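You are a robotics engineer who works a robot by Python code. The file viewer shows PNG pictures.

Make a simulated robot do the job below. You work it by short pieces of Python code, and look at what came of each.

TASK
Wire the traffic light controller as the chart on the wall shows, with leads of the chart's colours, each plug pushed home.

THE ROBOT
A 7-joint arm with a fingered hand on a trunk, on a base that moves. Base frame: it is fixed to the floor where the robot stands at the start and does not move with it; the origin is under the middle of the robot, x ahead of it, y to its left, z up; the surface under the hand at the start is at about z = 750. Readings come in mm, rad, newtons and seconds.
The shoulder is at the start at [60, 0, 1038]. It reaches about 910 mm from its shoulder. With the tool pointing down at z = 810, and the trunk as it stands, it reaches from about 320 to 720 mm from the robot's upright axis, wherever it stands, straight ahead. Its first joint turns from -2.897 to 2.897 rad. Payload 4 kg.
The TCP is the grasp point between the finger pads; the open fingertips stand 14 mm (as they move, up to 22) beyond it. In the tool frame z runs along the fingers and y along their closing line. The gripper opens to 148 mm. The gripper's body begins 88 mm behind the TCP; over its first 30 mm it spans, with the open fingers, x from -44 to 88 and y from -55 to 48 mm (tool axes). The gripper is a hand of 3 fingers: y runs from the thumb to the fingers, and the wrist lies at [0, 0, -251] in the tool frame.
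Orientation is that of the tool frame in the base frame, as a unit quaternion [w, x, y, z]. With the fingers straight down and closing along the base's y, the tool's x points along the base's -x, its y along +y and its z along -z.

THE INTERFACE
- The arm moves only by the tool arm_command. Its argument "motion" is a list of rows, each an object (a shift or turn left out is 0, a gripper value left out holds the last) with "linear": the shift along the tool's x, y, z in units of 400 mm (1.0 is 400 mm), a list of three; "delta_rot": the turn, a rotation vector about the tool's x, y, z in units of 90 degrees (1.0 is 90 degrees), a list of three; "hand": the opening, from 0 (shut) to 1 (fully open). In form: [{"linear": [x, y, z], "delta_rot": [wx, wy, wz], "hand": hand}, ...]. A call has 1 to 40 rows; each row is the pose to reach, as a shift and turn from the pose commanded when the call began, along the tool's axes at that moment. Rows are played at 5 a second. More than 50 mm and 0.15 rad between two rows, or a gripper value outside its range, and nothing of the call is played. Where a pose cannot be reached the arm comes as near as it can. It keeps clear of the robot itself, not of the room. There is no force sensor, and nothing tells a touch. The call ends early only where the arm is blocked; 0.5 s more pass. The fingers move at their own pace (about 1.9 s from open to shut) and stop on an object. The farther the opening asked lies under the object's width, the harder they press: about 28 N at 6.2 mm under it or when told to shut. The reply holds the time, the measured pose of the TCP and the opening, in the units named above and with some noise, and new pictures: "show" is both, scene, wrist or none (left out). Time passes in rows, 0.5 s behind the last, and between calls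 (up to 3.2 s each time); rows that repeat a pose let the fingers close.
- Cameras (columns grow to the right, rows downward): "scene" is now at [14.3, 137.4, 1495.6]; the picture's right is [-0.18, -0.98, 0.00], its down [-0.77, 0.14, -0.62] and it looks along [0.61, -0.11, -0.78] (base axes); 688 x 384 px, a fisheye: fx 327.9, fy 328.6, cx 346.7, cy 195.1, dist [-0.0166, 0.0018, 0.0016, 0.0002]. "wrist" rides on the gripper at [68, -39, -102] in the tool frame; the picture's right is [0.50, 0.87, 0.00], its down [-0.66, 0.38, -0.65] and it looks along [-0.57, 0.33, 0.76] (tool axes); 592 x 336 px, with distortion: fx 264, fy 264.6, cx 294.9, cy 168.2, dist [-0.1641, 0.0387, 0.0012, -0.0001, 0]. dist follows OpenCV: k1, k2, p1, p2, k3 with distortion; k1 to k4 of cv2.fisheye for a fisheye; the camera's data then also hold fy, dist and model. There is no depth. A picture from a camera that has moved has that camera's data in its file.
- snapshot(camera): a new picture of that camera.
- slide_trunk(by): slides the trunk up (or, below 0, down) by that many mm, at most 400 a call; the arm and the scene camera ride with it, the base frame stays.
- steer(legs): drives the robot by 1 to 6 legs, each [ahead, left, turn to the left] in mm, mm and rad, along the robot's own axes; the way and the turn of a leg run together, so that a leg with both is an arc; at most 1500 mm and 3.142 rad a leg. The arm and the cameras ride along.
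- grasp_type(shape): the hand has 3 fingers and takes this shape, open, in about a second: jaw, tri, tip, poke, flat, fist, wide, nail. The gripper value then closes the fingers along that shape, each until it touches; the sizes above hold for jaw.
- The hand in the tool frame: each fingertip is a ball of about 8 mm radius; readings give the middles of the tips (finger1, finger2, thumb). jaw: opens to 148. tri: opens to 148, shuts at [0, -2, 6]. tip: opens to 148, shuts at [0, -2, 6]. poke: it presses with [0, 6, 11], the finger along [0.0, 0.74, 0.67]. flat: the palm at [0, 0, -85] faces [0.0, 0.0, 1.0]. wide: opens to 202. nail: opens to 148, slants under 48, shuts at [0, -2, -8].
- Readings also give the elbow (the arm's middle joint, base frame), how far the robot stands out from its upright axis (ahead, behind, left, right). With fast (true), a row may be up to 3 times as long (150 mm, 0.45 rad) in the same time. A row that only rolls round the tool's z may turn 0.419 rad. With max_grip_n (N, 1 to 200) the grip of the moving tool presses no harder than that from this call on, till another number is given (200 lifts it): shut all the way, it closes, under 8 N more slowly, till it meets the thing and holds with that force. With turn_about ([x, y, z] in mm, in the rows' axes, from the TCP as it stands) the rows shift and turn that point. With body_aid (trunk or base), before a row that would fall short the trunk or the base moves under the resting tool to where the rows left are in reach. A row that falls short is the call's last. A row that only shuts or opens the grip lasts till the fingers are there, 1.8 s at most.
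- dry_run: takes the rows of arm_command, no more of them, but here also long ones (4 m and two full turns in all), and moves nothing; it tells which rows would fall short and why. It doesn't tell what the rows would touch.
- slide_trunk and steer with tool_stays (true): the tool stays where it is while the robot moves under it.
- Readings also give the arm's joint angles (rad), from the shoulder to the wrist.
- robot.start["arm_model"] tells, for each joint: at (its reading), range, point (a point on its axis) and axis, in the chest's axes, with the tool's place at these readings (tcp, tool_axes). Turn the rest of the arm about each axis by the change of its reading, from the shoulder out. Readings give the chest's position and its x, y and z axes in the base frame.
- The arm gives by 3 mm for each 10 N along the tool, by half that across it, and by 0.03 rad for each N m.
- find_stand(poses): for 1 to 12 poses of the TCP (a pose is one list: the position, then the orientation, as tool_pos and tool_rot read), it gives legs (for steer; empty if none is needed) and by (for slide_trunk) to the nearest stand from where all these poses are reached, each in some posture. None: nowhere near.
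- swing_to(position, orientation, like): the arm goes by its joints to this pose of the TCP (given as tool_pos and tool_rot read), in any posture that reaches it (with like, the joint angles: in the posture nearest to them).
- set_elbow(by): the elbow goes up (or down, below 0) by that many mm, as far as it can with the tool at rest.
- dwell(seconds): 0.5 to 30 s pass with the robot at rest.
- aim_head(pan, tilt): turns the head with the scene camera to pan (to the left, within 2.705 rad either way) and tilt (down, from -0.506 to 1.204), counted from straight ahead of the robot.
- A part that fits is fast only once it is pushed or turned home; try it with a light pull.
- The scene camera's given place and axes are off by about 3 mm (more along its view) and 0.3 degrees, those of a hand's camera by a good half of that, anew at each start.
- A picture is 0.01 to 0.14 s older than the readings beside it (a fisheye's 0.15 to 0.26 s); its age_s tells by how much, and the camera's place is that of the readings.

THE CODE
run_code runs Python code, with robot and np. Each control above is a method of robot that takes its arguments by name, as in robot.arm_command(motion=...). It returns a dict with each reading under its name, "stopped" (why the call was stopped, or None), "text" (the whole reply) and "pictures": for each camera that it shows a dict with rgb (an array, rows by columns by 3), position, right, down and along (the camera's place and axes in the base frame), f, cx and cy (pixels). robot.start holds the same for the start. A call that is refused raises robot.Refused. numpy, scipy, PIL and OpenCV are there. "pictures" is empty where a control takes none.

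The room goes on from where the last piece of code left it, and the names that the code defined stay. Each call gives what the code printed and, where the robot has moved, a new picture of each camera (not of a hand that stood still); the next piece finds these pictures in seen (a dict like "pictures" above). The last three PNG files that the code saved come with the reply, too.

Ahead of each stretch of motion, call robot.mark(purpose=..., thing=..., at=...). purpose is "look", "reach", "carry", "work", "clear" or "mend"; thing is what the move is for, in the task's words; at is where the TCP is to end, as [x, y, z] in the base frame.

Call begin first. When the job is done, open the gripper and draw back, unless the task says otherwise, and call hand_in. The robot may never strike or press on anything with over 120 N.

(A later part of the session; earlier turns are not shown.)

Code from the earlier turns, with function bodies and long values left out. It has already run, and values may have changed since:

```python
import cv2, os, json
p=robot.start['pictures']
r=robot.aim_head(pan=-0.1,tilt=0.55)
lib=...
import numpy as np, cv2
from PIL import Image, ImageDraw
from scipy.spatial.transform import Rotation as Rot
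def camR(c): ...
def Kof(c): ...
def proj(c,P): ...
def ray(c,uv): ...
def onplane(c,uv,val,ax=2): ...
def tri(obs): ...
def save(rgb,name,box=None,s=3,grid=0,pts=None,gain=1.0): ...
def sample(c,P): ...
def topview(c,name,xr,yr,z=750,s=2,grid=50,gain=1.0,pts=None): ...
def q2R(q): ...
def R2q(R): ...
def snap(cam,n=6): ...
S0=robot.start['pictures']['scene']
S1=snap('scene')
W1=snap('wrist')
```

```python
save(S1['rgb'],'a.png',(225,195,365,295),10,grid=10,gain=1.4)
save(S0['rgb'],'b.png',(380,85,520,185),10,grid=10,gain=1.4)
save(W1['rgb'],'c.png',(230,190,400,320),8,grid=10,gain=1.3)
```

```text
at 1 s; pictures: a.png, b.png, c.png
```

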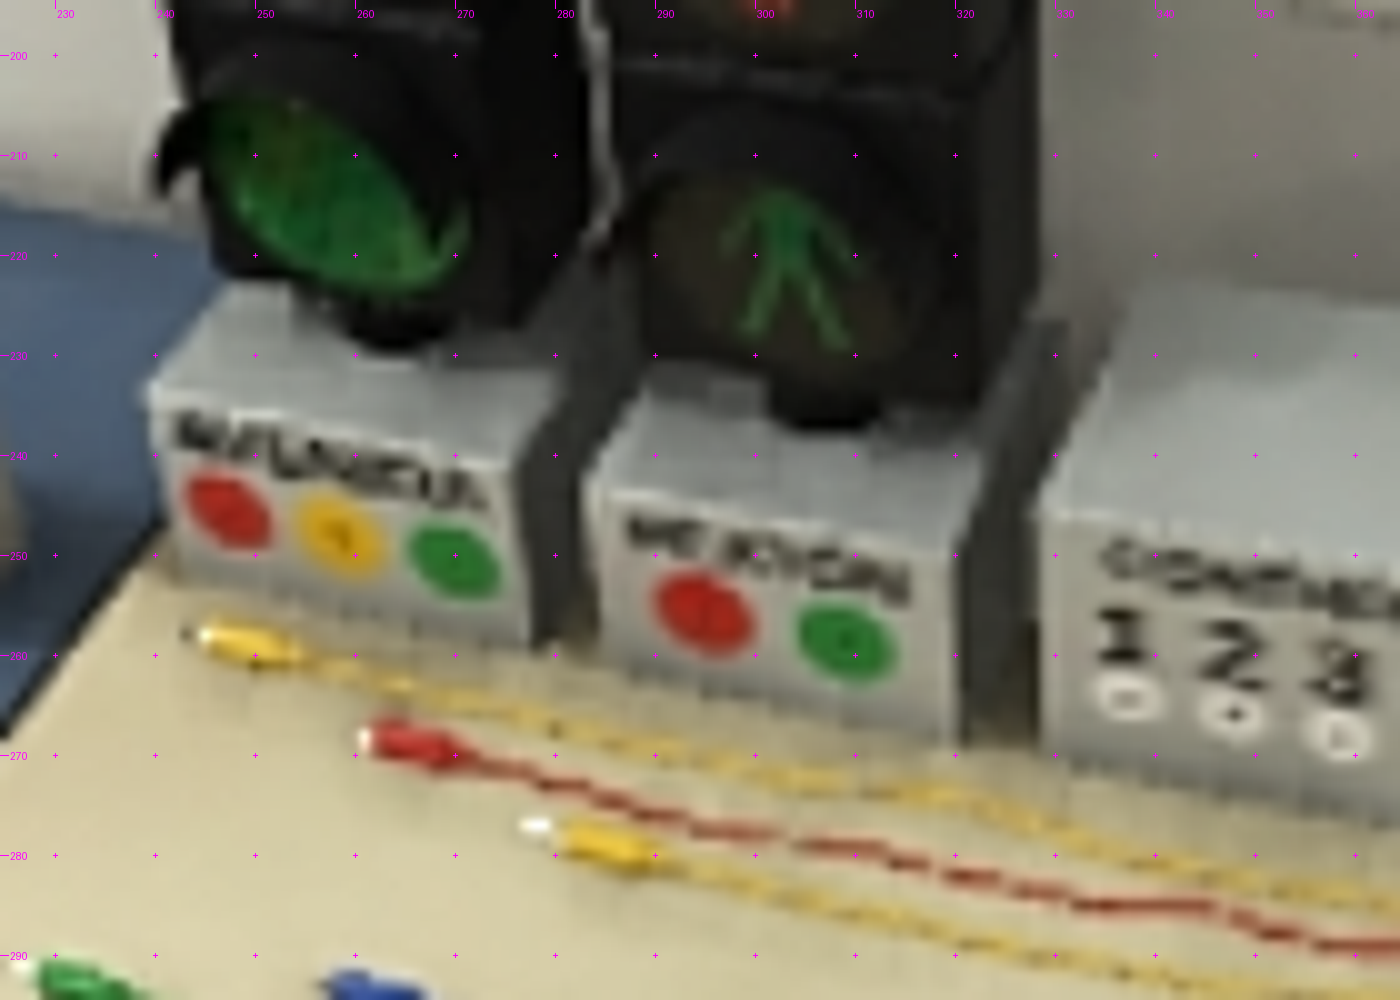

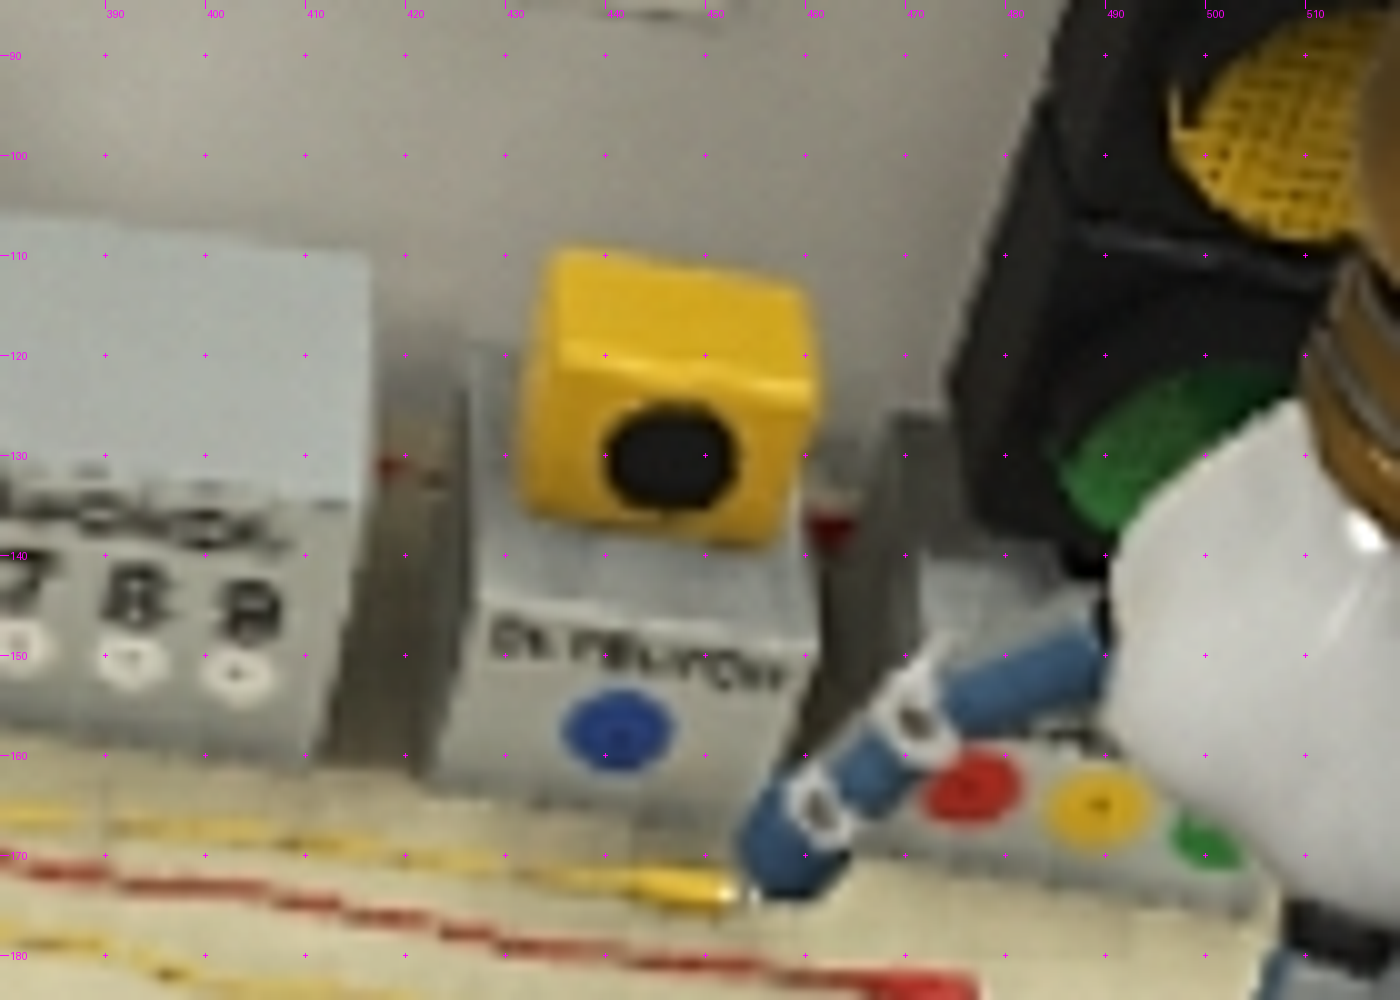

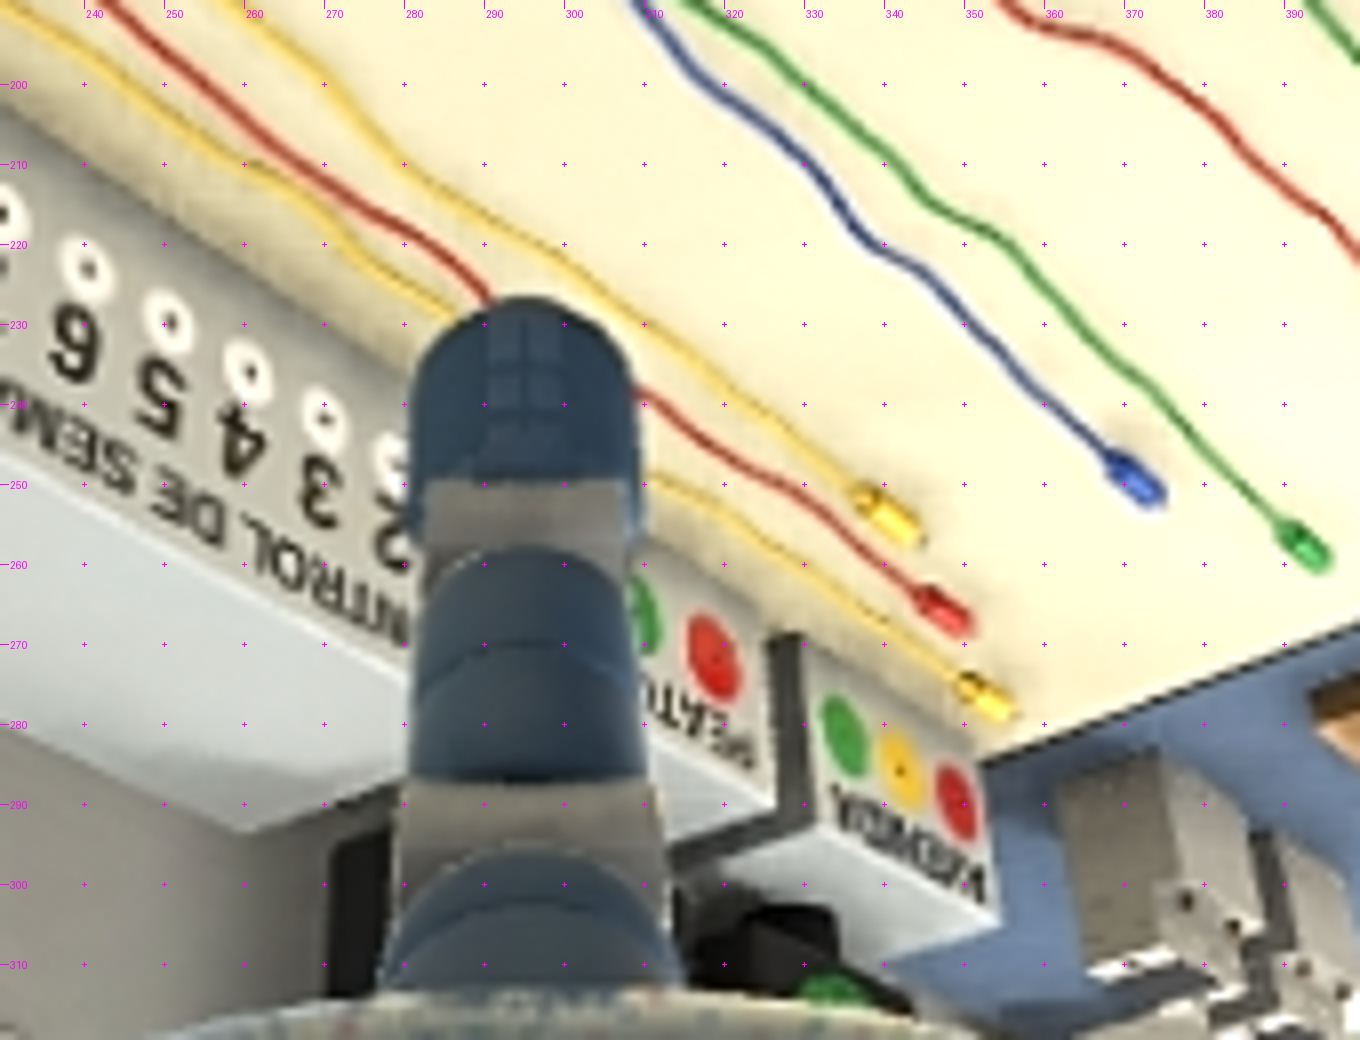

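```python
obs={
's9':[(S1,(423.8,278.0)),(S0,(403.2,151.7)),(W1,(206,200.4))],
's8':[(S1,(413,276.8)),(S0,(392.7,150.2)),(W1,(218.1,208.4))],
's7':[(S1,(402,274.9)),(W1,(229.4,215.9))],
's3':[(S1,(358.5,267.8)),(W1,(270,241.6))],
'det':[(S1,(461.2,283.4)),(S0,(441.3,157.5)),(W1,(160,169.3))],
'Ay':[(S1,(258.6,248.0)),(W1,(342.1,285.3))],
'Ar':[(S1,(247.3,245.6)),(W1,(349,289.8))],
'Ag':[(S1,(270,250.5)),(W1,(335,281.3))],
'Pr':[(S1,(294.9,255.7)),(W1,(318.6,271.6))],
'ctl_fr_top':[(S1,(437,263)),(S0,(415.5,135.5)),(W1,(186.7,220.3))],
'ctl_fr_bot':[(S1,(431,287)),(S0,(410.5,161.5)),(W1,(199.5,182.5))],
'det_fl_top':[(S1,(447.5,270.5)),(S0,(427.5,144)),(W1,(174,200))],
'det_fl_bot':[(S1,(442.5,288.5)),(S0,(422,163)),(W1,(186.5,172))],
'A_fl_top':[(S1,(239,233.3)),(W1,(354.5,304.5))],
'ctl_bl_top':[(S1,(337.5,222.5)),(W1,(260,293.5))],
'ylplug':[(S1,(248.5,258.7)),(W1,(353.3,277))],
'yrplug':[(S1,(467,298.7)),(S0,(447.5,173.1)),(W1,(162,143.5))],
'redback':[(S1,(442,257)),(W1,(165.5,211))],
}
T={}
for k,o in obs.items():
    T[k],e=tri(o); print(k,T[k],e)
d=T['Ar']-T['det']; print(np.degrees(np.arctan2(d[0],d[1])))
```

```text
s9 [ 727.86 -178.42  765.44] [[0.09, -0.08], [-0.15, 0.21], [-0.15, 0.11]]
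s8 [ 736.25 -144.09  768.73] [[0.31, -0.26], [-0.35, 0.37], [-0.11, 0.09]]
s7 [ 750.12 -109.54  767.41] [[0.02, 0.0], [0.02, 0.02]]
s3 [798.15  26.8  768.6 ] [[-0.04, 0.21], [-0.14, 0.22]]
det [ 687.26 -299.17  761.21] [[0.3, -0.35], [-0.25, 0.02], [0.32, -0.4]]
Ay [923.47 370.86 768.93] [[-0.11, 0.55], [-0.3, 0.49]]
Ar [938.8  414.85 770.25] [[-0.06, 0.33], [-0.17, 0.29]]
Ag [906.52 327.14 770.16] [[-0.09, 0.45], [-0.25, 0.41]]
Pr [873.08 237.07 770.81] [[-0.07, 0.38], [-0.22, 0.35]]
ctl_fr_top [ 713.39 -204.7   844.42] [[0.01, -0.6], [0.11, 0.24], [0.39, -0.42]]
ctl_fr_bot [ 719.28 -207.44  725.76] [[-0.06, -0.02], [0.03, -0.2], [0.13, -0.28]]
det_fl_top [ 703.87 -245.06  813.36] [[0.52, -0.28], [-0.46, -0.04], [0.31, -0.39]]
det_fl_bot [ 708.6  -245.96  721.56] [[-0.15, 0.19], [0.04, 0.12], [-0.32, 0.31]]
A_fl_top [948.1  438.73 819.22] [[-0.16, 0.71], [-0.38, 0.63]]
ctl_bl_top [962.3   80.76 841.71] [[0.32, -0.72], [0.62, -0.71]]
ylplug [903.61 411.94 736.54] [[-0.09, 0.55], [-0.28, 0.48]]
yrplug [ 652.13 -317.96  719.86] [[0.24, -0.4], [-0.22, 0.09], [0.27, -0.39]]
redback [ 790.13 -257.58  789.62] [[-0.11, 0.33], [-0.35, 0.38]]
19.406943959061806
at 1 s; pictures: none, as the robot has not moved
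```

```python
ang=np.radians(-19.5)
RT=Rot.from_euler('z',ang).as_matrix()
def toT(P): return np.asarray(P)@RT
def frT(P): return np.asarray(P)@RT.T
for k in T: print(k,toT(T[k]))
ZT=724
for nm,c,uv,z in [('back edge',S1,(442,251.5),ZT),('back edge',S1,(484,256),ZT),('back edge W',W1,(162,216),ZT),('red',S1,(442,257),ZT+2),('redW',W1,(165.5,211),ZT+2),('redplug',S1,(482.5,261),ZT+6),('redplug',S0,(462.5,137),ZT+6),('blue table back',S1,(235,216.5),ZT),('ctl br top',S1,(437.8,236),843),('ctl br top',W1,(159,241),843),('det bl',S1,(445.5,244),816),('calle bl',S1,(489.5,249.5),816),('calle fl',S1,(492.5,275.5),816),('P br',S1,(331,226.5),816),('Pfr',S1,(320,248.5),816),('Pfl',S1,(283,242.5),816),('Afr',S1,(276,240),816),('ctl fl',S1,(328,245.5),843)]:
    print(nm,toT(onplane(c,uv,z)[0]))
def camT(c):
    d=dict(c)
    for k in ['position','right','down','along']: d[k]=toT(c[k])
    return d
topview(camT(S0),'a.png',(200,1000),(-450,850),z=ZT+5,s=1.2,gain=1.2)
topview(camT(W1),'b.png',(200,1000),(-450,850),z=ZT+5,s=1.2)
```

```text
s9 [745.67  74.78 765.44]
s8 [742.12 109.94 768.73]
s7 [743.66 147.14 767.41]
s3 [743.42 291.69 768.6 ]
det [747.71 -52.59 761.21]
Ay [746.7  657.85 768.93]
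Ar [746.48 704.43 770.25]
Ag [745.33 610.98 770.16]
Pr [743.87 514.91 770.81]
ctl_fr_top [740.8   45.18 844.42]
ctl_fr_bot [747.27  44.56 725.76]
det_fl_top [745.3    3.95 813.36]
det_fl_bot [750.06   4.68 721.56]
A_fl_top [747.26 730.05 819.22]
ctl_bl_top [880.14 397.35 841.71]
ylplug [714.28 689.94 736.54]
yrplug [720.87 -82.04 719.86]
redback [830.79  20.95 789.62]
back edge [940.19   9.99 724.  ]
back edge [ 943.61 -157.39  724.  ]
back edge W [948.64  52.05 724.  ]
red [906.34   9.92 726.  ]
redW [916.81  46.28 726.  ]
redplug [ 906.55 -146.48  730.  ]
redplug [ 907.99 -149.38  730.  ]
blue table back [957.01 889.25 724.  ]
ctl br top [876.23  45.25 843.  ]
ctl br top [871.24  47.72 843.  ]
det bl [872.21  13.33 816.  ]
calle bl [ 871.36 -146.93  816.  ]
calle fl [ 741.38 -144.07  816.  ]
P br [880.29 423.17 816.  ]
Pfr [755.1  425.05 816.  ]
Pfl [751.78 556.86 816.  ]
Afr [757.68 585.9  816.  ]
ctl fl [746.12 393.87 843.  ]
at 1 s; pictures: a.png, b.png
```

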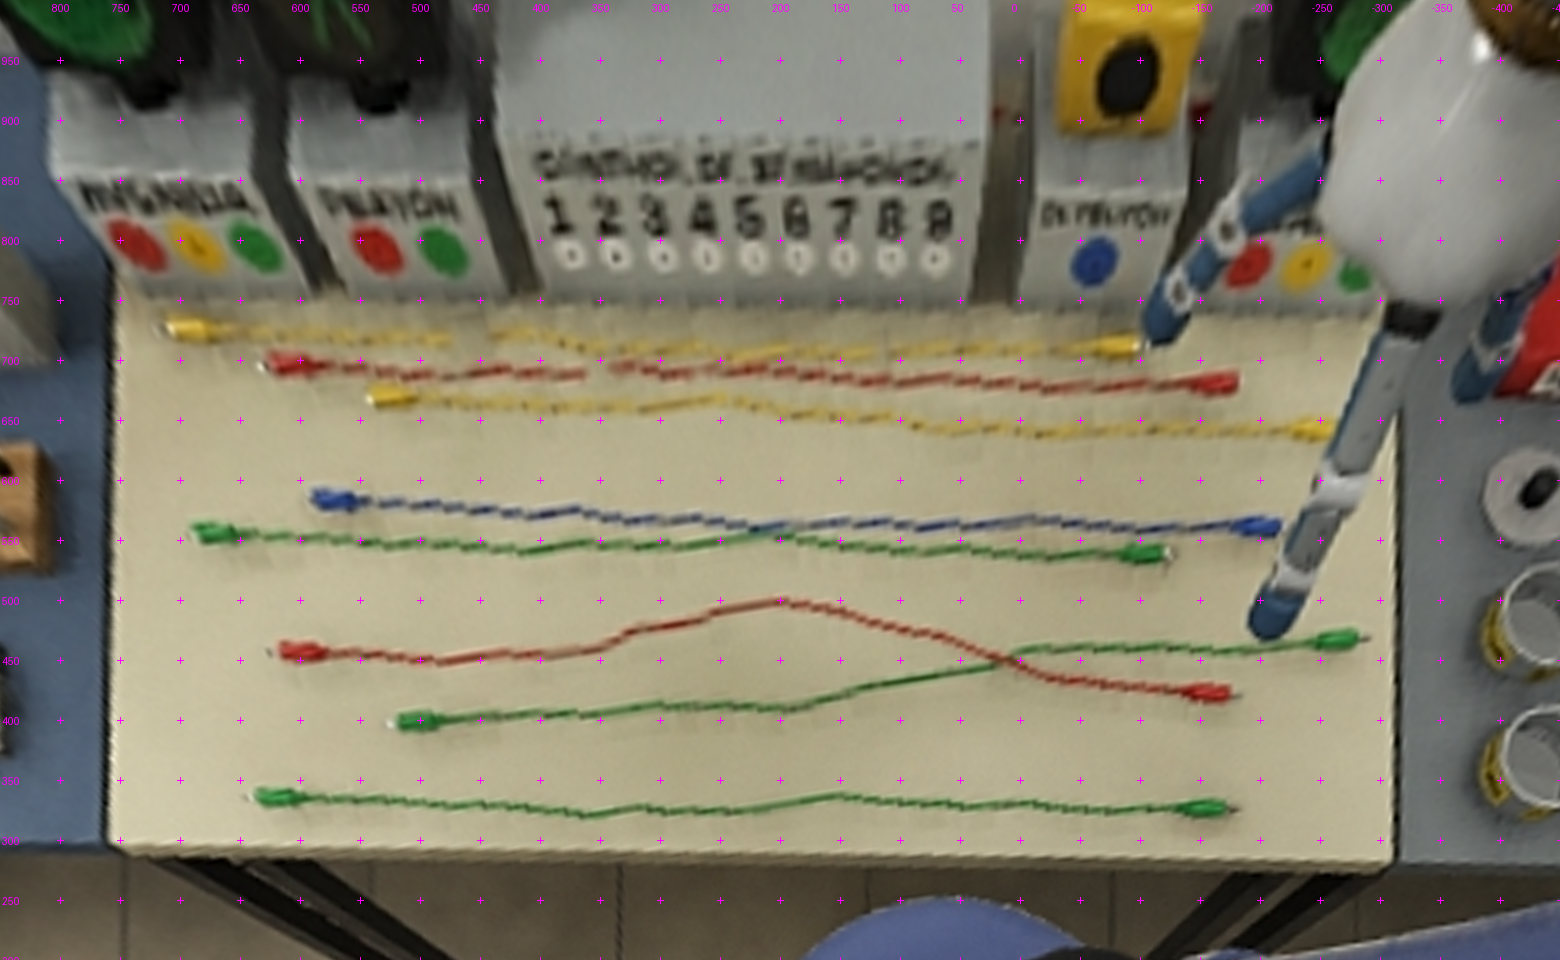

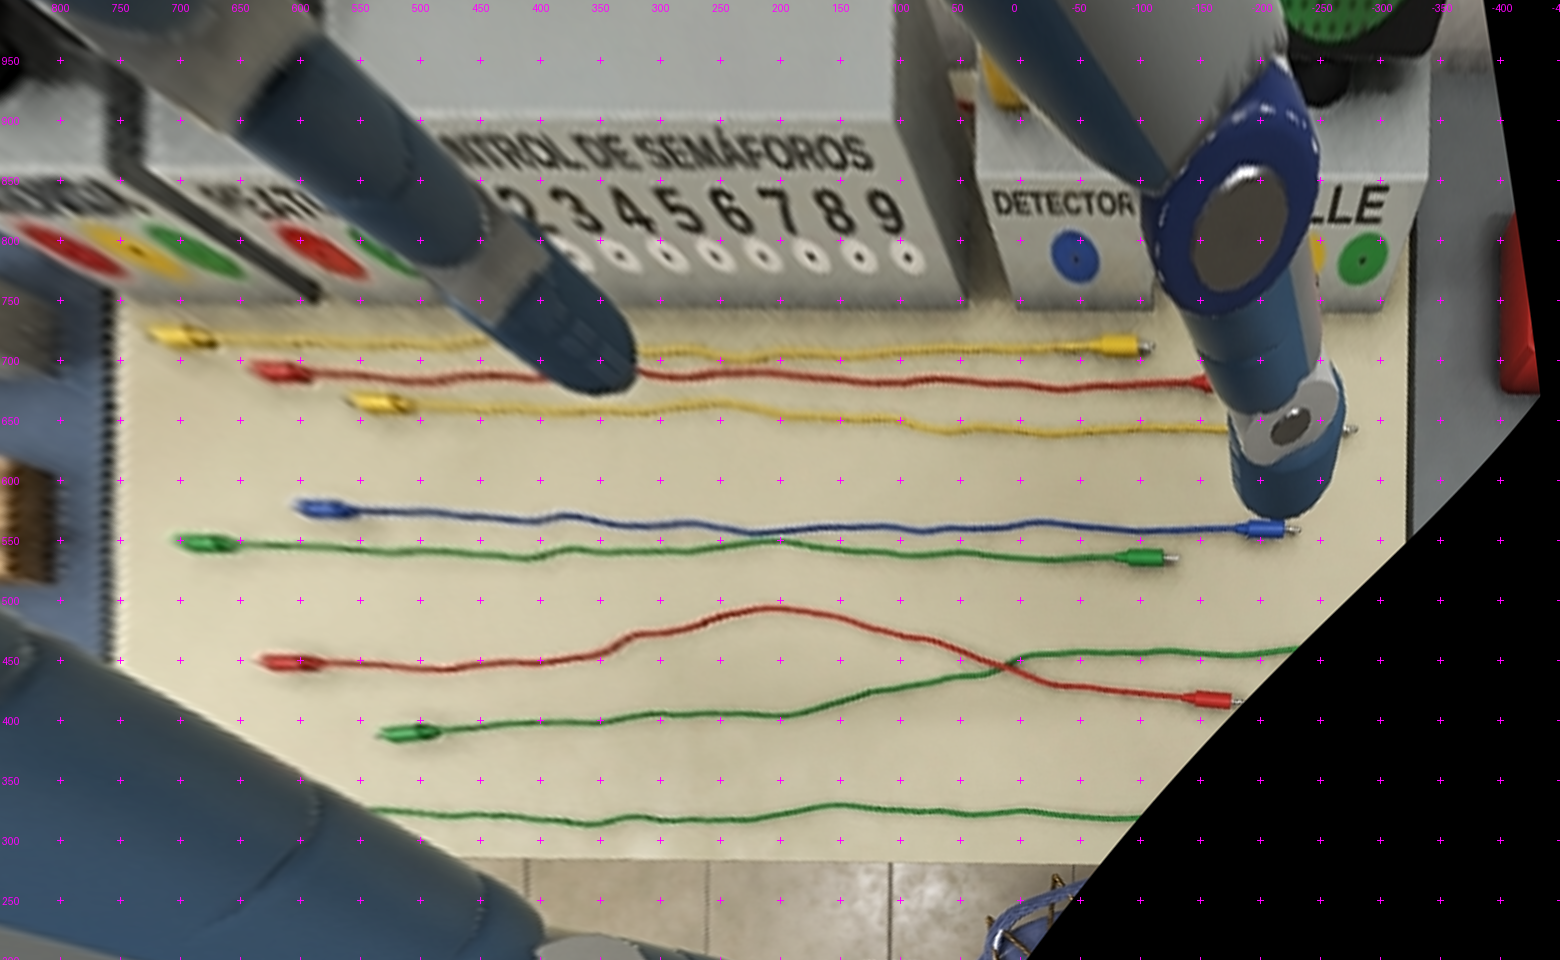

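```python
save(W1['rgb'],'a.png',(40,260,280,336),6,grid=10,gain=1.2)
save(S1['rgb'],'b.png',(345,150,495,220),10,grid=10,gain=1.4)
save(S1['rgb'],'c.png',(460,160,620,384),5,grid=10,gain=1.4)
```

```text
at 1 s; pictures: a.png, b.png, c.png
```

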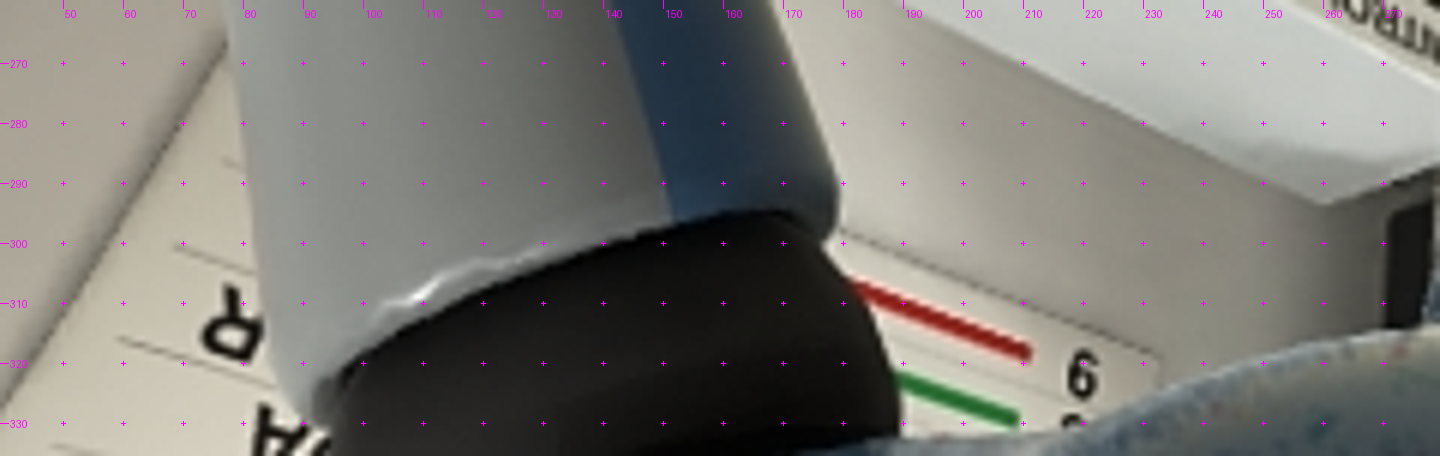

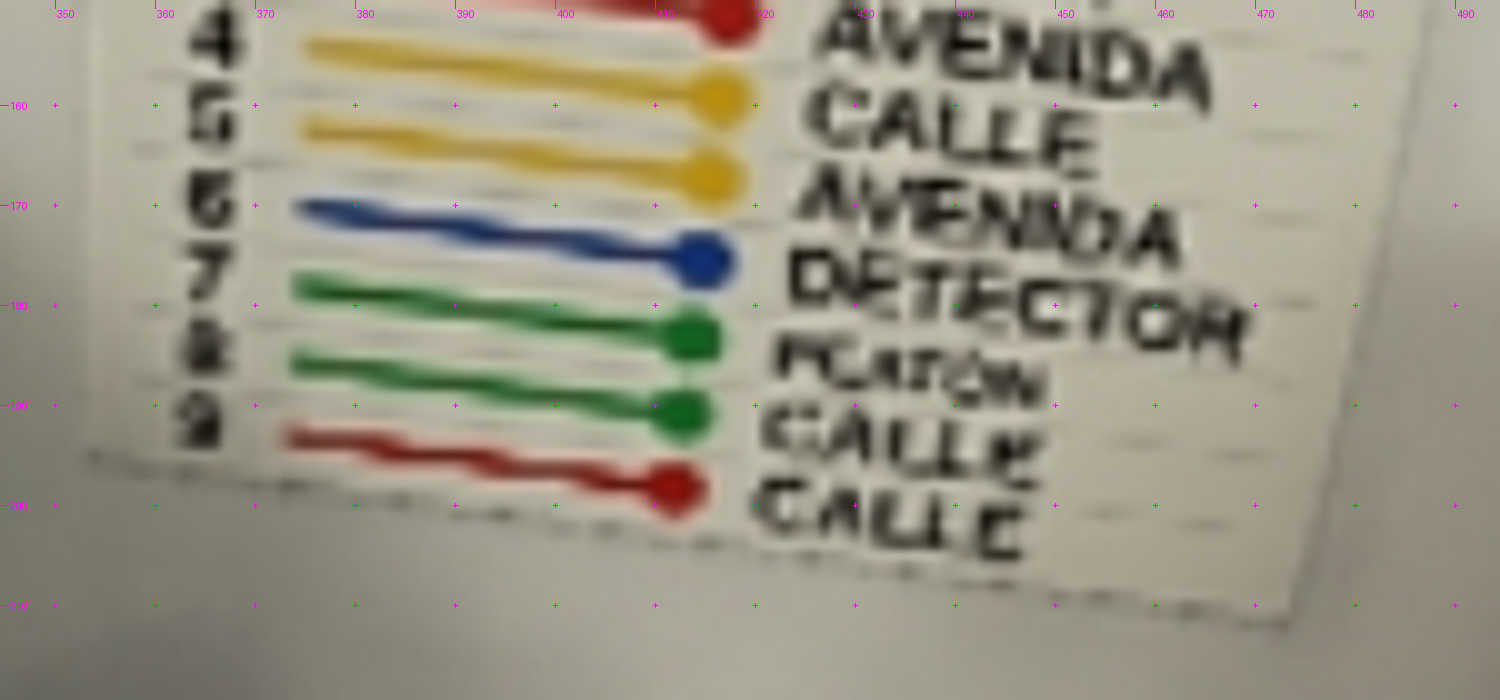

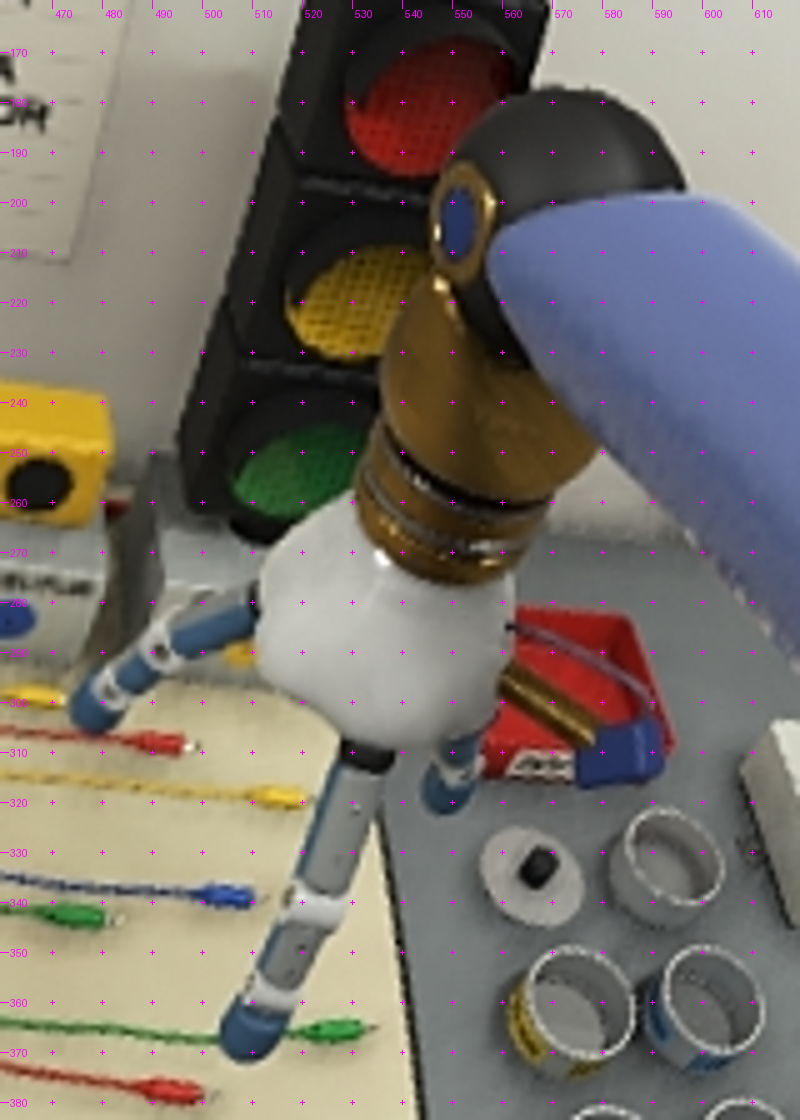

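```python
for k,o in {'chart corner':[(S1,(353.2,195.3)),(W1,(233,319))],'red start':[(S1,(372.7,193)),(W1,(211.5,318.6))],'9':[(S1,(364.5,191.3)),(W1,(219.8,322))],'green start':[(S1,(373.5,185.6)),(W1,(209.5,329.6))]}.items():
    P,e=tri(o); print(k,toT(P),e)
# finger joints in the tool frame: finger plane intersection from the wrist camera
p0=np.array(robot.start['tool_pos']); R0=q2R(robot.start['tool_rot'])
def camTool(c,p,R):
    d=dict(c); d['position']=(np.asarray(c['position'])-p)@R
    for k in ['right','down','along']: d[k]=np.asarray(c[k])@R
    return d
Wt=camTool(W1,p0,R0); print({k:Wt[k] for k in ['position','right','down','along']})
def fplane(c,uv,angd,off):
    a=np.radians(angd); rad=np.array([np.cos(a),np.sin(a),0]); t=np.array([-np.sin(a),np.cos(a),0])
    o=c['position']; s=np.sign(o@t); d=ray(c,uv)[0]; k=(s*off-o@t)/(d@t); P=o+k*d
    return P@rad,P[2]
for nm,uv,a in [('f1 dip',(470.5,78),30),('f1 pip',(489,139.5),30),('th dip',(120,78),-90),('th pip',(106,139),-90)]:
    print(nm,[np.round(fplane(Wt,uv,a,o),1) for o in (8,9,10)])
for nm,uv,a in [('f1 base',(463,305),30),('f1 tip',(467,70),30)]:
    print(nm,fplane(Wt,uv,a,0))
ft=np.array(robot.start['fingertips']); print(proj(Wt,ft))
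save(W1['rgb'],'a.png',None,2.6,grid=20,pts=proj(Wt,ft))
```

```text
chart corner [944.65 356.88 919.33] [[0.12, -0.19], [0.2, -0.19]]
red start [949.81 288.11 936.52] [[0.24, -0.39], [0.44, -0.41]]
9 [951.62 317.94 937.5 ] [[0.15, -0.24], [0.27, -0.25]]
green start [947.06 286.3  967.55] [[0.19, -0.29], [0.34, -0.31]]
{'position': array([  68.4,  -40.5, -101.8]), 'right': array([0.5 , 0.87, 0.  ]), 'down': array([-0.66,  0.38, -0.65]), 'along': array([-0.56,  0.33,  0.76])}
f1 dip [array([ 79.6, -11.8]), array([ 78.9, -13.2]), array([ 78.3, -14.7])]
f1 pip [array([ 68. , -44.2]), array([ 67.5, -45.1]), array([ 67. , -46.1])]
th dip [array([ 80.4, -12.9]), array([ 79.7, -14.4]), array([ 79.1, -15.9])]
th pip [array([ 68.1, -44.1]), array([ 67.6, -45.1]), array([ 67.2, -46. ])]
f1 base (np.float64(42.892772045652016), np.float64(-81.55752987498975))
f1 tip (np.float64(87.03172163352625), np.float64(6.848523644671374))
[[458.58  76.02]
 [296.15 241.57]
 [136.05  72.71]]
at 1 s; pictures: a.png
```

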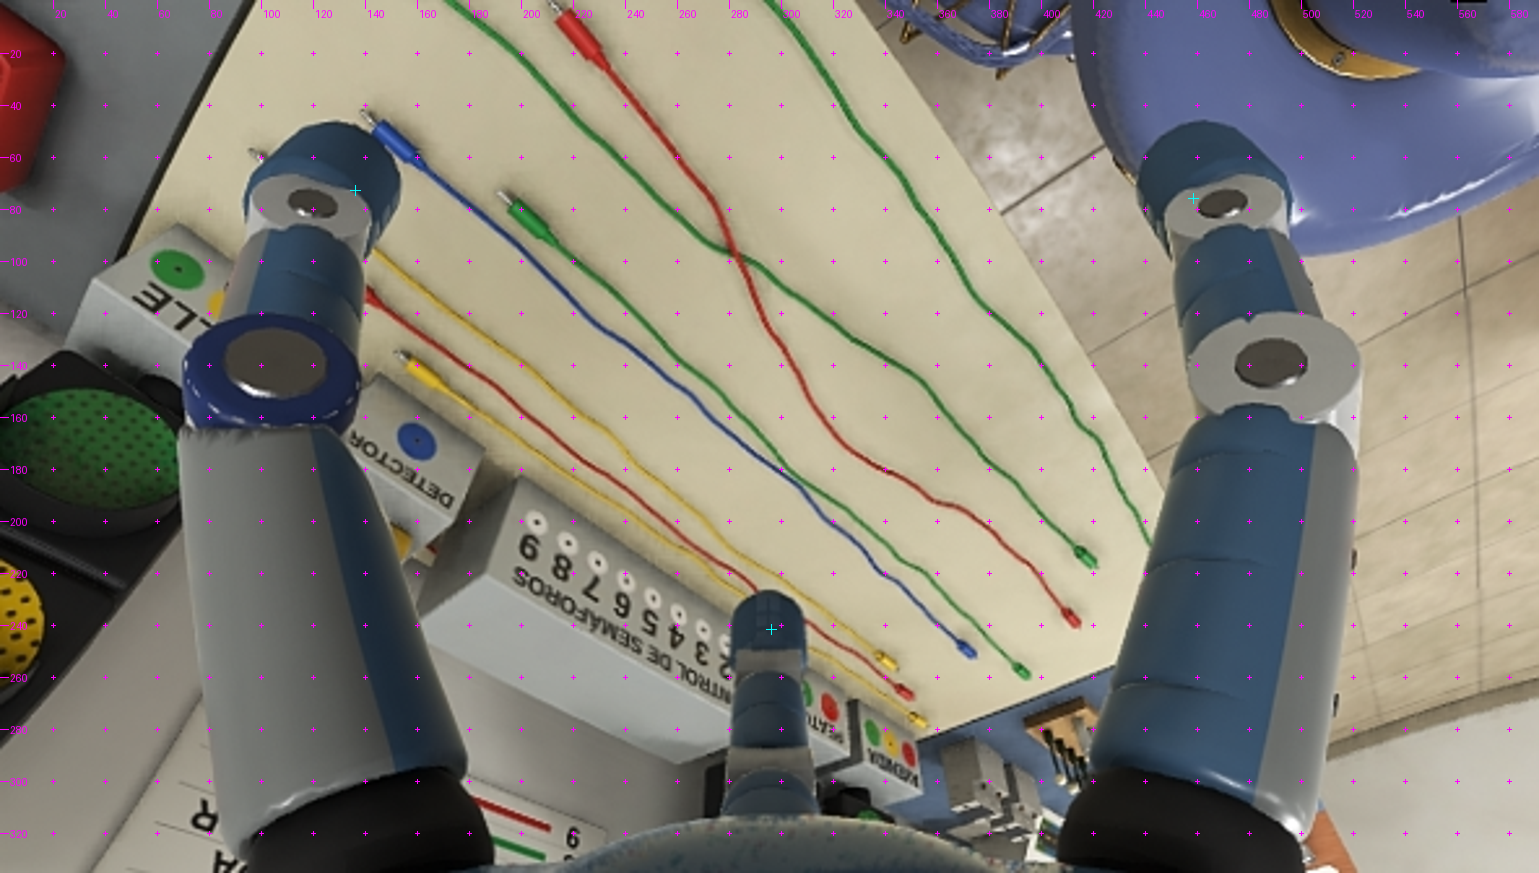

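```python
robot.mark(purpose="look", thing="table edge and room for the base", at=[293,-184,1080])
r=robot.aim_head(pan=-0.34,tilt=1.2)
S2=snap('scene',3)
print({a:b for a,b in S2.items() if a not in('rgb','all','rd')})
save(S2['rgb'],'a.png',None,2.3,grid=20,gain=1.3)
```

```text
{'position': array([  -7.5,  132.3, 1475.6]), 'right': array([-0.34, -0.94,  0.  ]), 'down': array([-0.88,  0.31, -0.36]), 'along': array([ 0.34, -0.12, -0.93]), 'f': 327.9, 'cx': 346.7, 'cy': 195.1, 'fy': 328.6, 'dist': array([-0.02,  0.  ,  0.  ,  0.  ]), 'model': 'fisheye', 'age_s': 0.18}
at 3 s; pictures: scene, wrist, a.png
```

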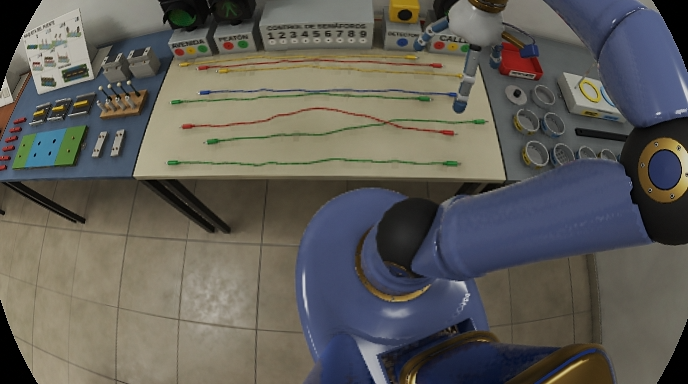

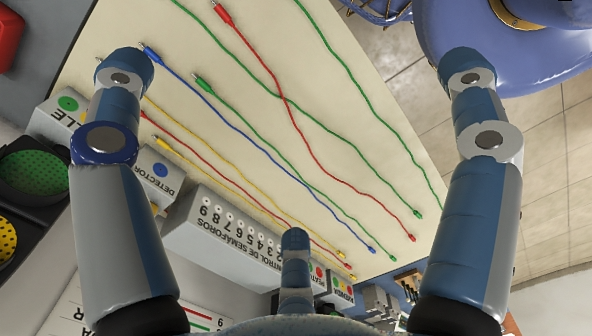

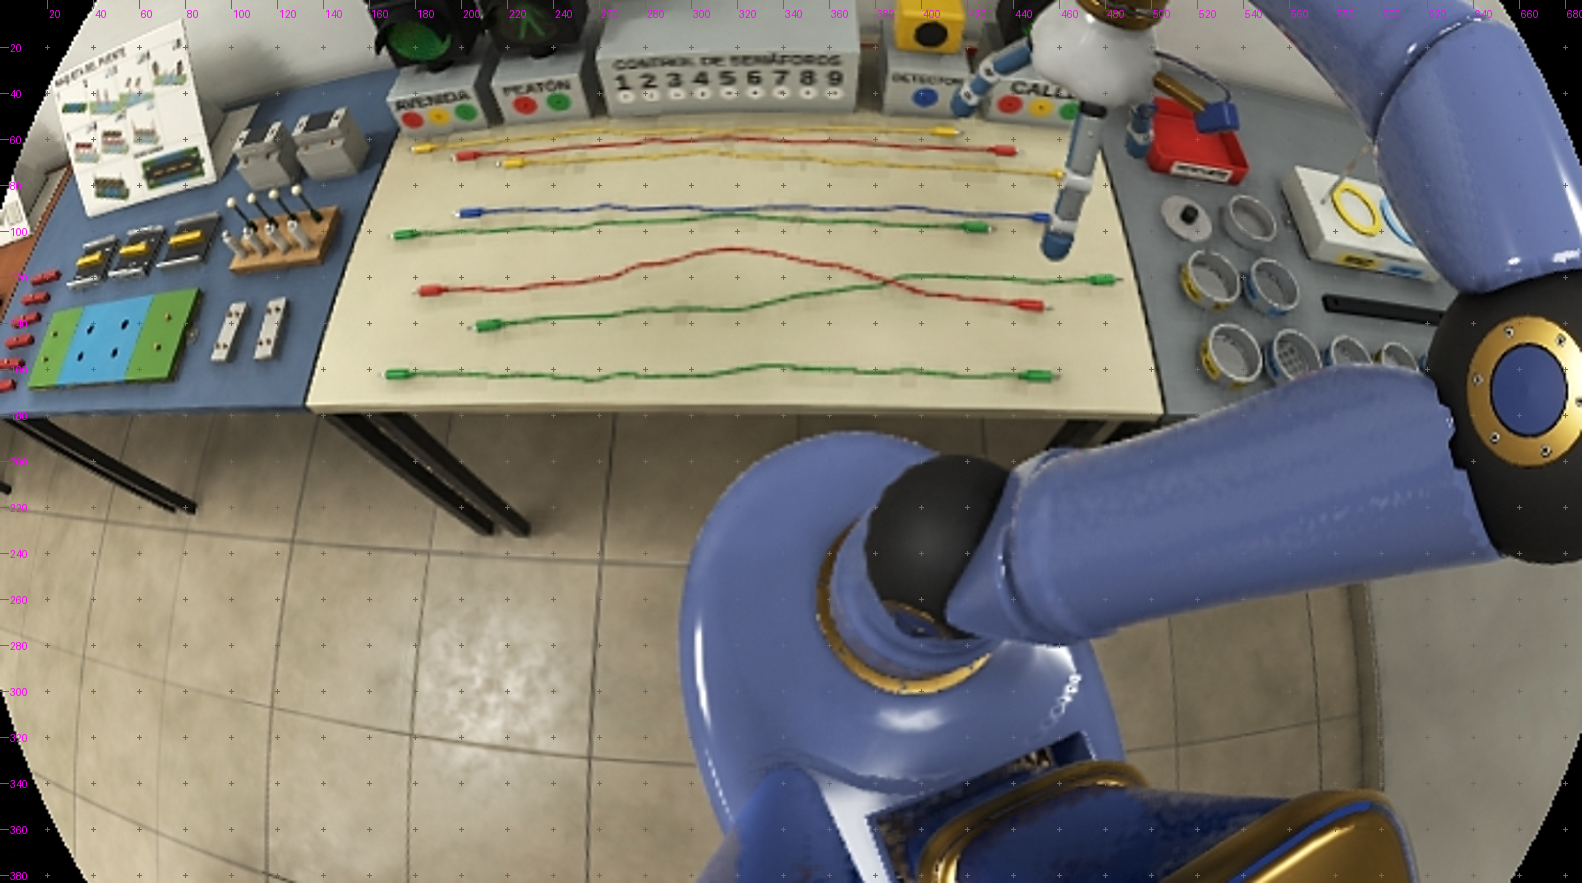

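```python
a=[(367,187.5),(330,198),(305,225),(295.5,265),(298,310),(400,192)]
b=[(413,5),(420,40),(432,66),(505,98),(550,88),(590,66)]
for z in (780,820,860):
    A=onplane(S2,a,z); B=onplane(W1,b,z)
    print(z,np.round(np.hypot(A[:,0]-60,A[:,1])),np.round(np.hypot(B[:,0]-60,B[:,1])))
print(toT(onplane(S2,[(215,232),(228,232),(130,175),(505,179)],0)), toT(onplane(S2,[(133,176),(505,179)],728)))
lib2=r'''
AM=robot.start['arm_model']
q0=np.array(AM['at']); JR=np.array(AM['range']); JP=np.array(AM['point']); JA=np.array(AM['axis']); JA/=np.linalg.norm(JA,axis=1)[:,None]
tcp0=np.array(AM['tcp']); Rt0=Rot.from_matrix(np.array(AM['tool_axes']).T).as_matrix()
def fk(q,full=False):
    R=np.eye(3); t=np.zeros(3); pts=[]; axs=[]
    for i in range(7):
        pts.append(R@JP[i]+t); axs.append(R@JA[i])
        Ri=Rot.from_rotvec(JA[i]*(q[i]-q0[i])).as_matrix()
        t=t+R@(JP[i]-Ri@JP[i]); R=R@Ri
    p=R@tcp0+t; Rr=R@Rt0
    return (p,Rr,np.array(pts),np.array(axs)) if full else (p,Rr)
def ik(p,R,q,it=80,mid=0.03):
    q=np.array(q,float); qm=JR.mean(1); w=(JR[:,1]-JR[:,0])/2
    for k in range(it):
        pc,Rc,P,A=fk(q,True)
        e=np.r_[(p-pc)/300,Rot.from_matrix(R@Rc.T).as_rotvec()]
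        J=np.r_[np.cross(A,pc-P).T/300,A.T]
        Ji=J.T@np.linalg.inv(J@J.T+1e-4*np.eye(6))
        dq=Ji@e
        if k<it-10: dq+=(np.eye(7)-Ji@J)@(-mid*3*((q-qm)/w)**3)
        dq*=min(1,0.3/max(1e-9,abs(dq).max()))
        q=np.clip(q+dq,JR[:,0],JR[:,1])
    pc,Rc=fk(q)
    return q,np.linalg.norm(p-pc)+300*np.linalg.norm(Rot.from_matrix(R@Rc.T).as_rotvec())
def Rz(d): return Rot.from_euler('z',d,degrees=True).as_matrix()
def graspR(yaw,beta,top='thumb'):
    # pin points along yaw (deg, in the frame used); tool z dips by beta; the finger "top" is above
    b=np.radians(beta)
    z=np.array([np.cos(b),0,-np.sin(b)]); y=-np.array([np.sin(b),0,np.cos(b)]); x=np.cross(y,z)
    R=Rz(yaw)@np.stack([x,y,z],1)
    return R@{'thumb':np.eye(3),'f1':Rz(-120),'f2':Rz(120)}[top]
'''
open('lib2.py','w').write(lib2); exec(lib2)
print(graspR(0,40,'f1')@np.array([np.cos(np.radians(30)),.5,0]))
for stand in [(60,220,1037),(110,220,1137)]:
  print('stand',stand)
  for nm,p,yaw,top in [('YL',(720,690,735),90,'f1'),('G3L',(335,610,735),90,'f1'),('G2L',(398,500,735),90,'f1'),('Ar',(720,704,770),0,'f1'),('s1',(720,363,770),0,'f1'),('s6',(720,183,770),0,'f1'),('YR',(712,-80,735),-90,'thumb'),('Y2R',(643,-240,735),-90,'thumb'),('G3R',(325,-150,735),-90,'thumb'),('s3',(720,291,770),0,'thumb'),('s9',(720,75,770),0,'thumb'),('Cg',(720,-272,770),0,'thumb')]:
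    best=None
    for qs in ([0,0.3,0,1.5,0,0.5,0],[0,0.3,0,1.5,0,0.5,-2],[0,0.3,0,1.5,0,0.5,2]):
        q,e=ik(np.array(p)-stand,graspR(yaw,40,top),qs)
        c=e+abs((q-JR.mean(1))/(JR[:,1]-JR[:,0])*2).max()
        if best is None or c<best[0]: best=(c,q,e)
    print(nm,best[1],round(best[2],1),fk(best[1],True)[2][3]+stand)
```

```text
780 [189. 208. 215. 212. 226. 170.] [134. 152. 172. 232. 261. 273.]
820 [174. 196. 205. 206. 221. 154.] [146. 157. 169. 201. 219. 225.]
860 [159. 184. 196. 200. 216. 138.] [158. 164. 170. 175. 179. 178.]
[[ 327.36  768.97    0.  ]
 [ 329.38  698.69    0.  ]
 [ 649.47 1401.23    0.  ]
 [ 611.9  -730.26    0.  ]] [[ 300.12  756.73  728.  ]
 [ 284.74 -309.69  728.  ]]
[ 0.64 -0.    0.77]
stand (60, 220, 1037)
YL [-0.41  1.79  1.4   0.03 -0.51  1.09 -0.41] 17.9 [405.25 384.88 959.3 ]
G3L [-0.93  0.9  -0.18  2.34  2.35  1.04 -2.05] 0.0 [ 296.36  445.35 1218.11]
G2L [-0.22  0.89  0.08  2.34  1.94  0.84 -2.23] 0.0 [ 396.8   285.49 1220.8 ]
Ar [-1.18  1.55 -1.03  0.74  0.36  0.58  2.1 ] 0.0 [ 276.12  520.12 1024.27]
s1 [-0.47  0.9  -0.16  1.89  0.42 -0.49  1.02] 0.0 [ 377.22  344.24 1218.92]
s6 [ 0.1   0.86  0.01  1.98 -0.12 -0.57  1.09] 0.0 [ 397.58  192.97 1229.12]
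YR [ 0.06  1.34 -0.26  0.97 -0.81  0.91 -1.14] 0.0 [ 454.66  190.72 1079.18]
Y2R [ 0.31  1.31 -0.32  1.08 -0.92  0.65 -1.2 ] 0.0 [ 434.44  107.13 1092.01]
G3R [ 0.55  0.9  -0.16  2.41 -2.4   0.88  0.26] 0.0 [ 360.71   65.98 1218.73]
s3 [-0.98  1.29 -1.03  1.96 -0.49 -0.7  -1.72] 0.0 [ 329.43  475.48 1111.25]
s9 [ 1.09  1.26  0.97  1.89  0.46 -0.51  1.69] 0.0 [ 298.52  -54.93 1121.84]
Cg [0.94 1.42 0.18 0.66 0.85 0.69 1.61] 0.0 [ 325.62  -48.45 1053.59]
stand (110, 220, 1137)
YL [-0.41  1.76  0.3   0.39  0.75  0.83 -0.7 ] 0.0 [ 462.83  358.37 1038.61]
G3L [-0.3   1.37  0.46  2.24 -0.49 -0.84  0.21] 0.0 [ 486.17  335.83 1172.33]
G2L [ 0.25  1.4   0.48  2.28 -0.84 -0.54  0.09] 0.0 [ 501.02  154.12 1163.74]
Ar [-1.28  1.7  -1.01  0.8   0.28  0.48  2.33] 0.0 [ 293.44  528.66 1073.13]
s1 [-0.61  1.15 -0.25  1.93  0.34 -0.71  1.3 ] 0.0 [ 438.94  396.74 1242.31]
s6 [ 0.09  1.11 -0.01  2.01 -0.11 -0.86  1.06] 0.0 [ 486.48  190.65 1253.79]
YR [ 0.02  1.48 -0.31  1.09 -0.89  0.75 -0.9 ] 0.0 [ 507.96  200.31 1133.83]
Y2R [ 0.26  1.49 -0.45  1.14 -0.99  0.47 -0.93] 0.0 [ 492.75  117.9  1132.42]
G3R [-0.19  1.71 -0.74  2.3   0.18 -0.67 -1.47] 0.0 [ 498.45  259.36 1065.17]
s3 [-1.    1.49 -0.86  2.   -0.13 -0.8  -1.9 ] 0.0 [ 376.63  488.14 1141.18]
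s9 [ 1.16  1.49  0.87  1.92  0.1  -0.61  1.81] 0.0 [ 330.87  -77.87 1140.13]
Cg [1.08 1.56 0.38 0.73 0.78 0.58 1.38] 0.0 [ 340.79  -70.56 1105.19]
at 3 s; pictures: none, as the robot has not moved
```

```python
robot.mark(purpose="reach", thing="traffic light controller and its leads", at=[325,-78,1080])
r=robot.steer(legs=[[74,211,-0.345]])
print(r['text'])
r=robot.aim_head(pan=-0.12,tilt=0.88)
S3=snap('scene',5); W3=snap('wrist',5); rd3=r
print(toT(r['chest position']),toT(r['tool_pos']))
save(S3['rgb'],'a.png',None,2.3,grid=20,gain=1.3)
save(W3['rgb'],'b.png',None,2.6,grid=20)
```

```text
time_s: 4.6
tool_pos: [322.5, -74.0, 1079.5]
tool_rot: [0.0, 0.17, 0.985, 0.0]
grip_width: 147.9
shape: jaw
fingertips: [[71.1, 41.1, 5.2], [-71.3, 41.1, 5.9], [1.0, -82.3, 6.2]]
joint angles: [-0.714, -0.48, -1.005, 2.004, -0.407, 1.422, -1.744]
elbow: [47.2, 98.6, 1346.5]
trunk travel left (down, up): [-473.0, 117.0]
robot x, y, heading: [108.0, 196.8, -0.342]
stands out: [376.0, 333.0, 319.0, 291.0]
chest position: [108.0, 197.8, 1036.8]
chest axes: [[0.942, -0.3356, -0.0002], [0.3356, 0.942, -0.0003], [0.0003, 0.0003, 1.0]]
head pan, tilt: [-0.342, 1.201]
[  36.43  221.25 1036.5 ] [ 329.08   38.03 1080.2 ]
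at 6 s; pictures: scene, wrist, a.png, b.png
```

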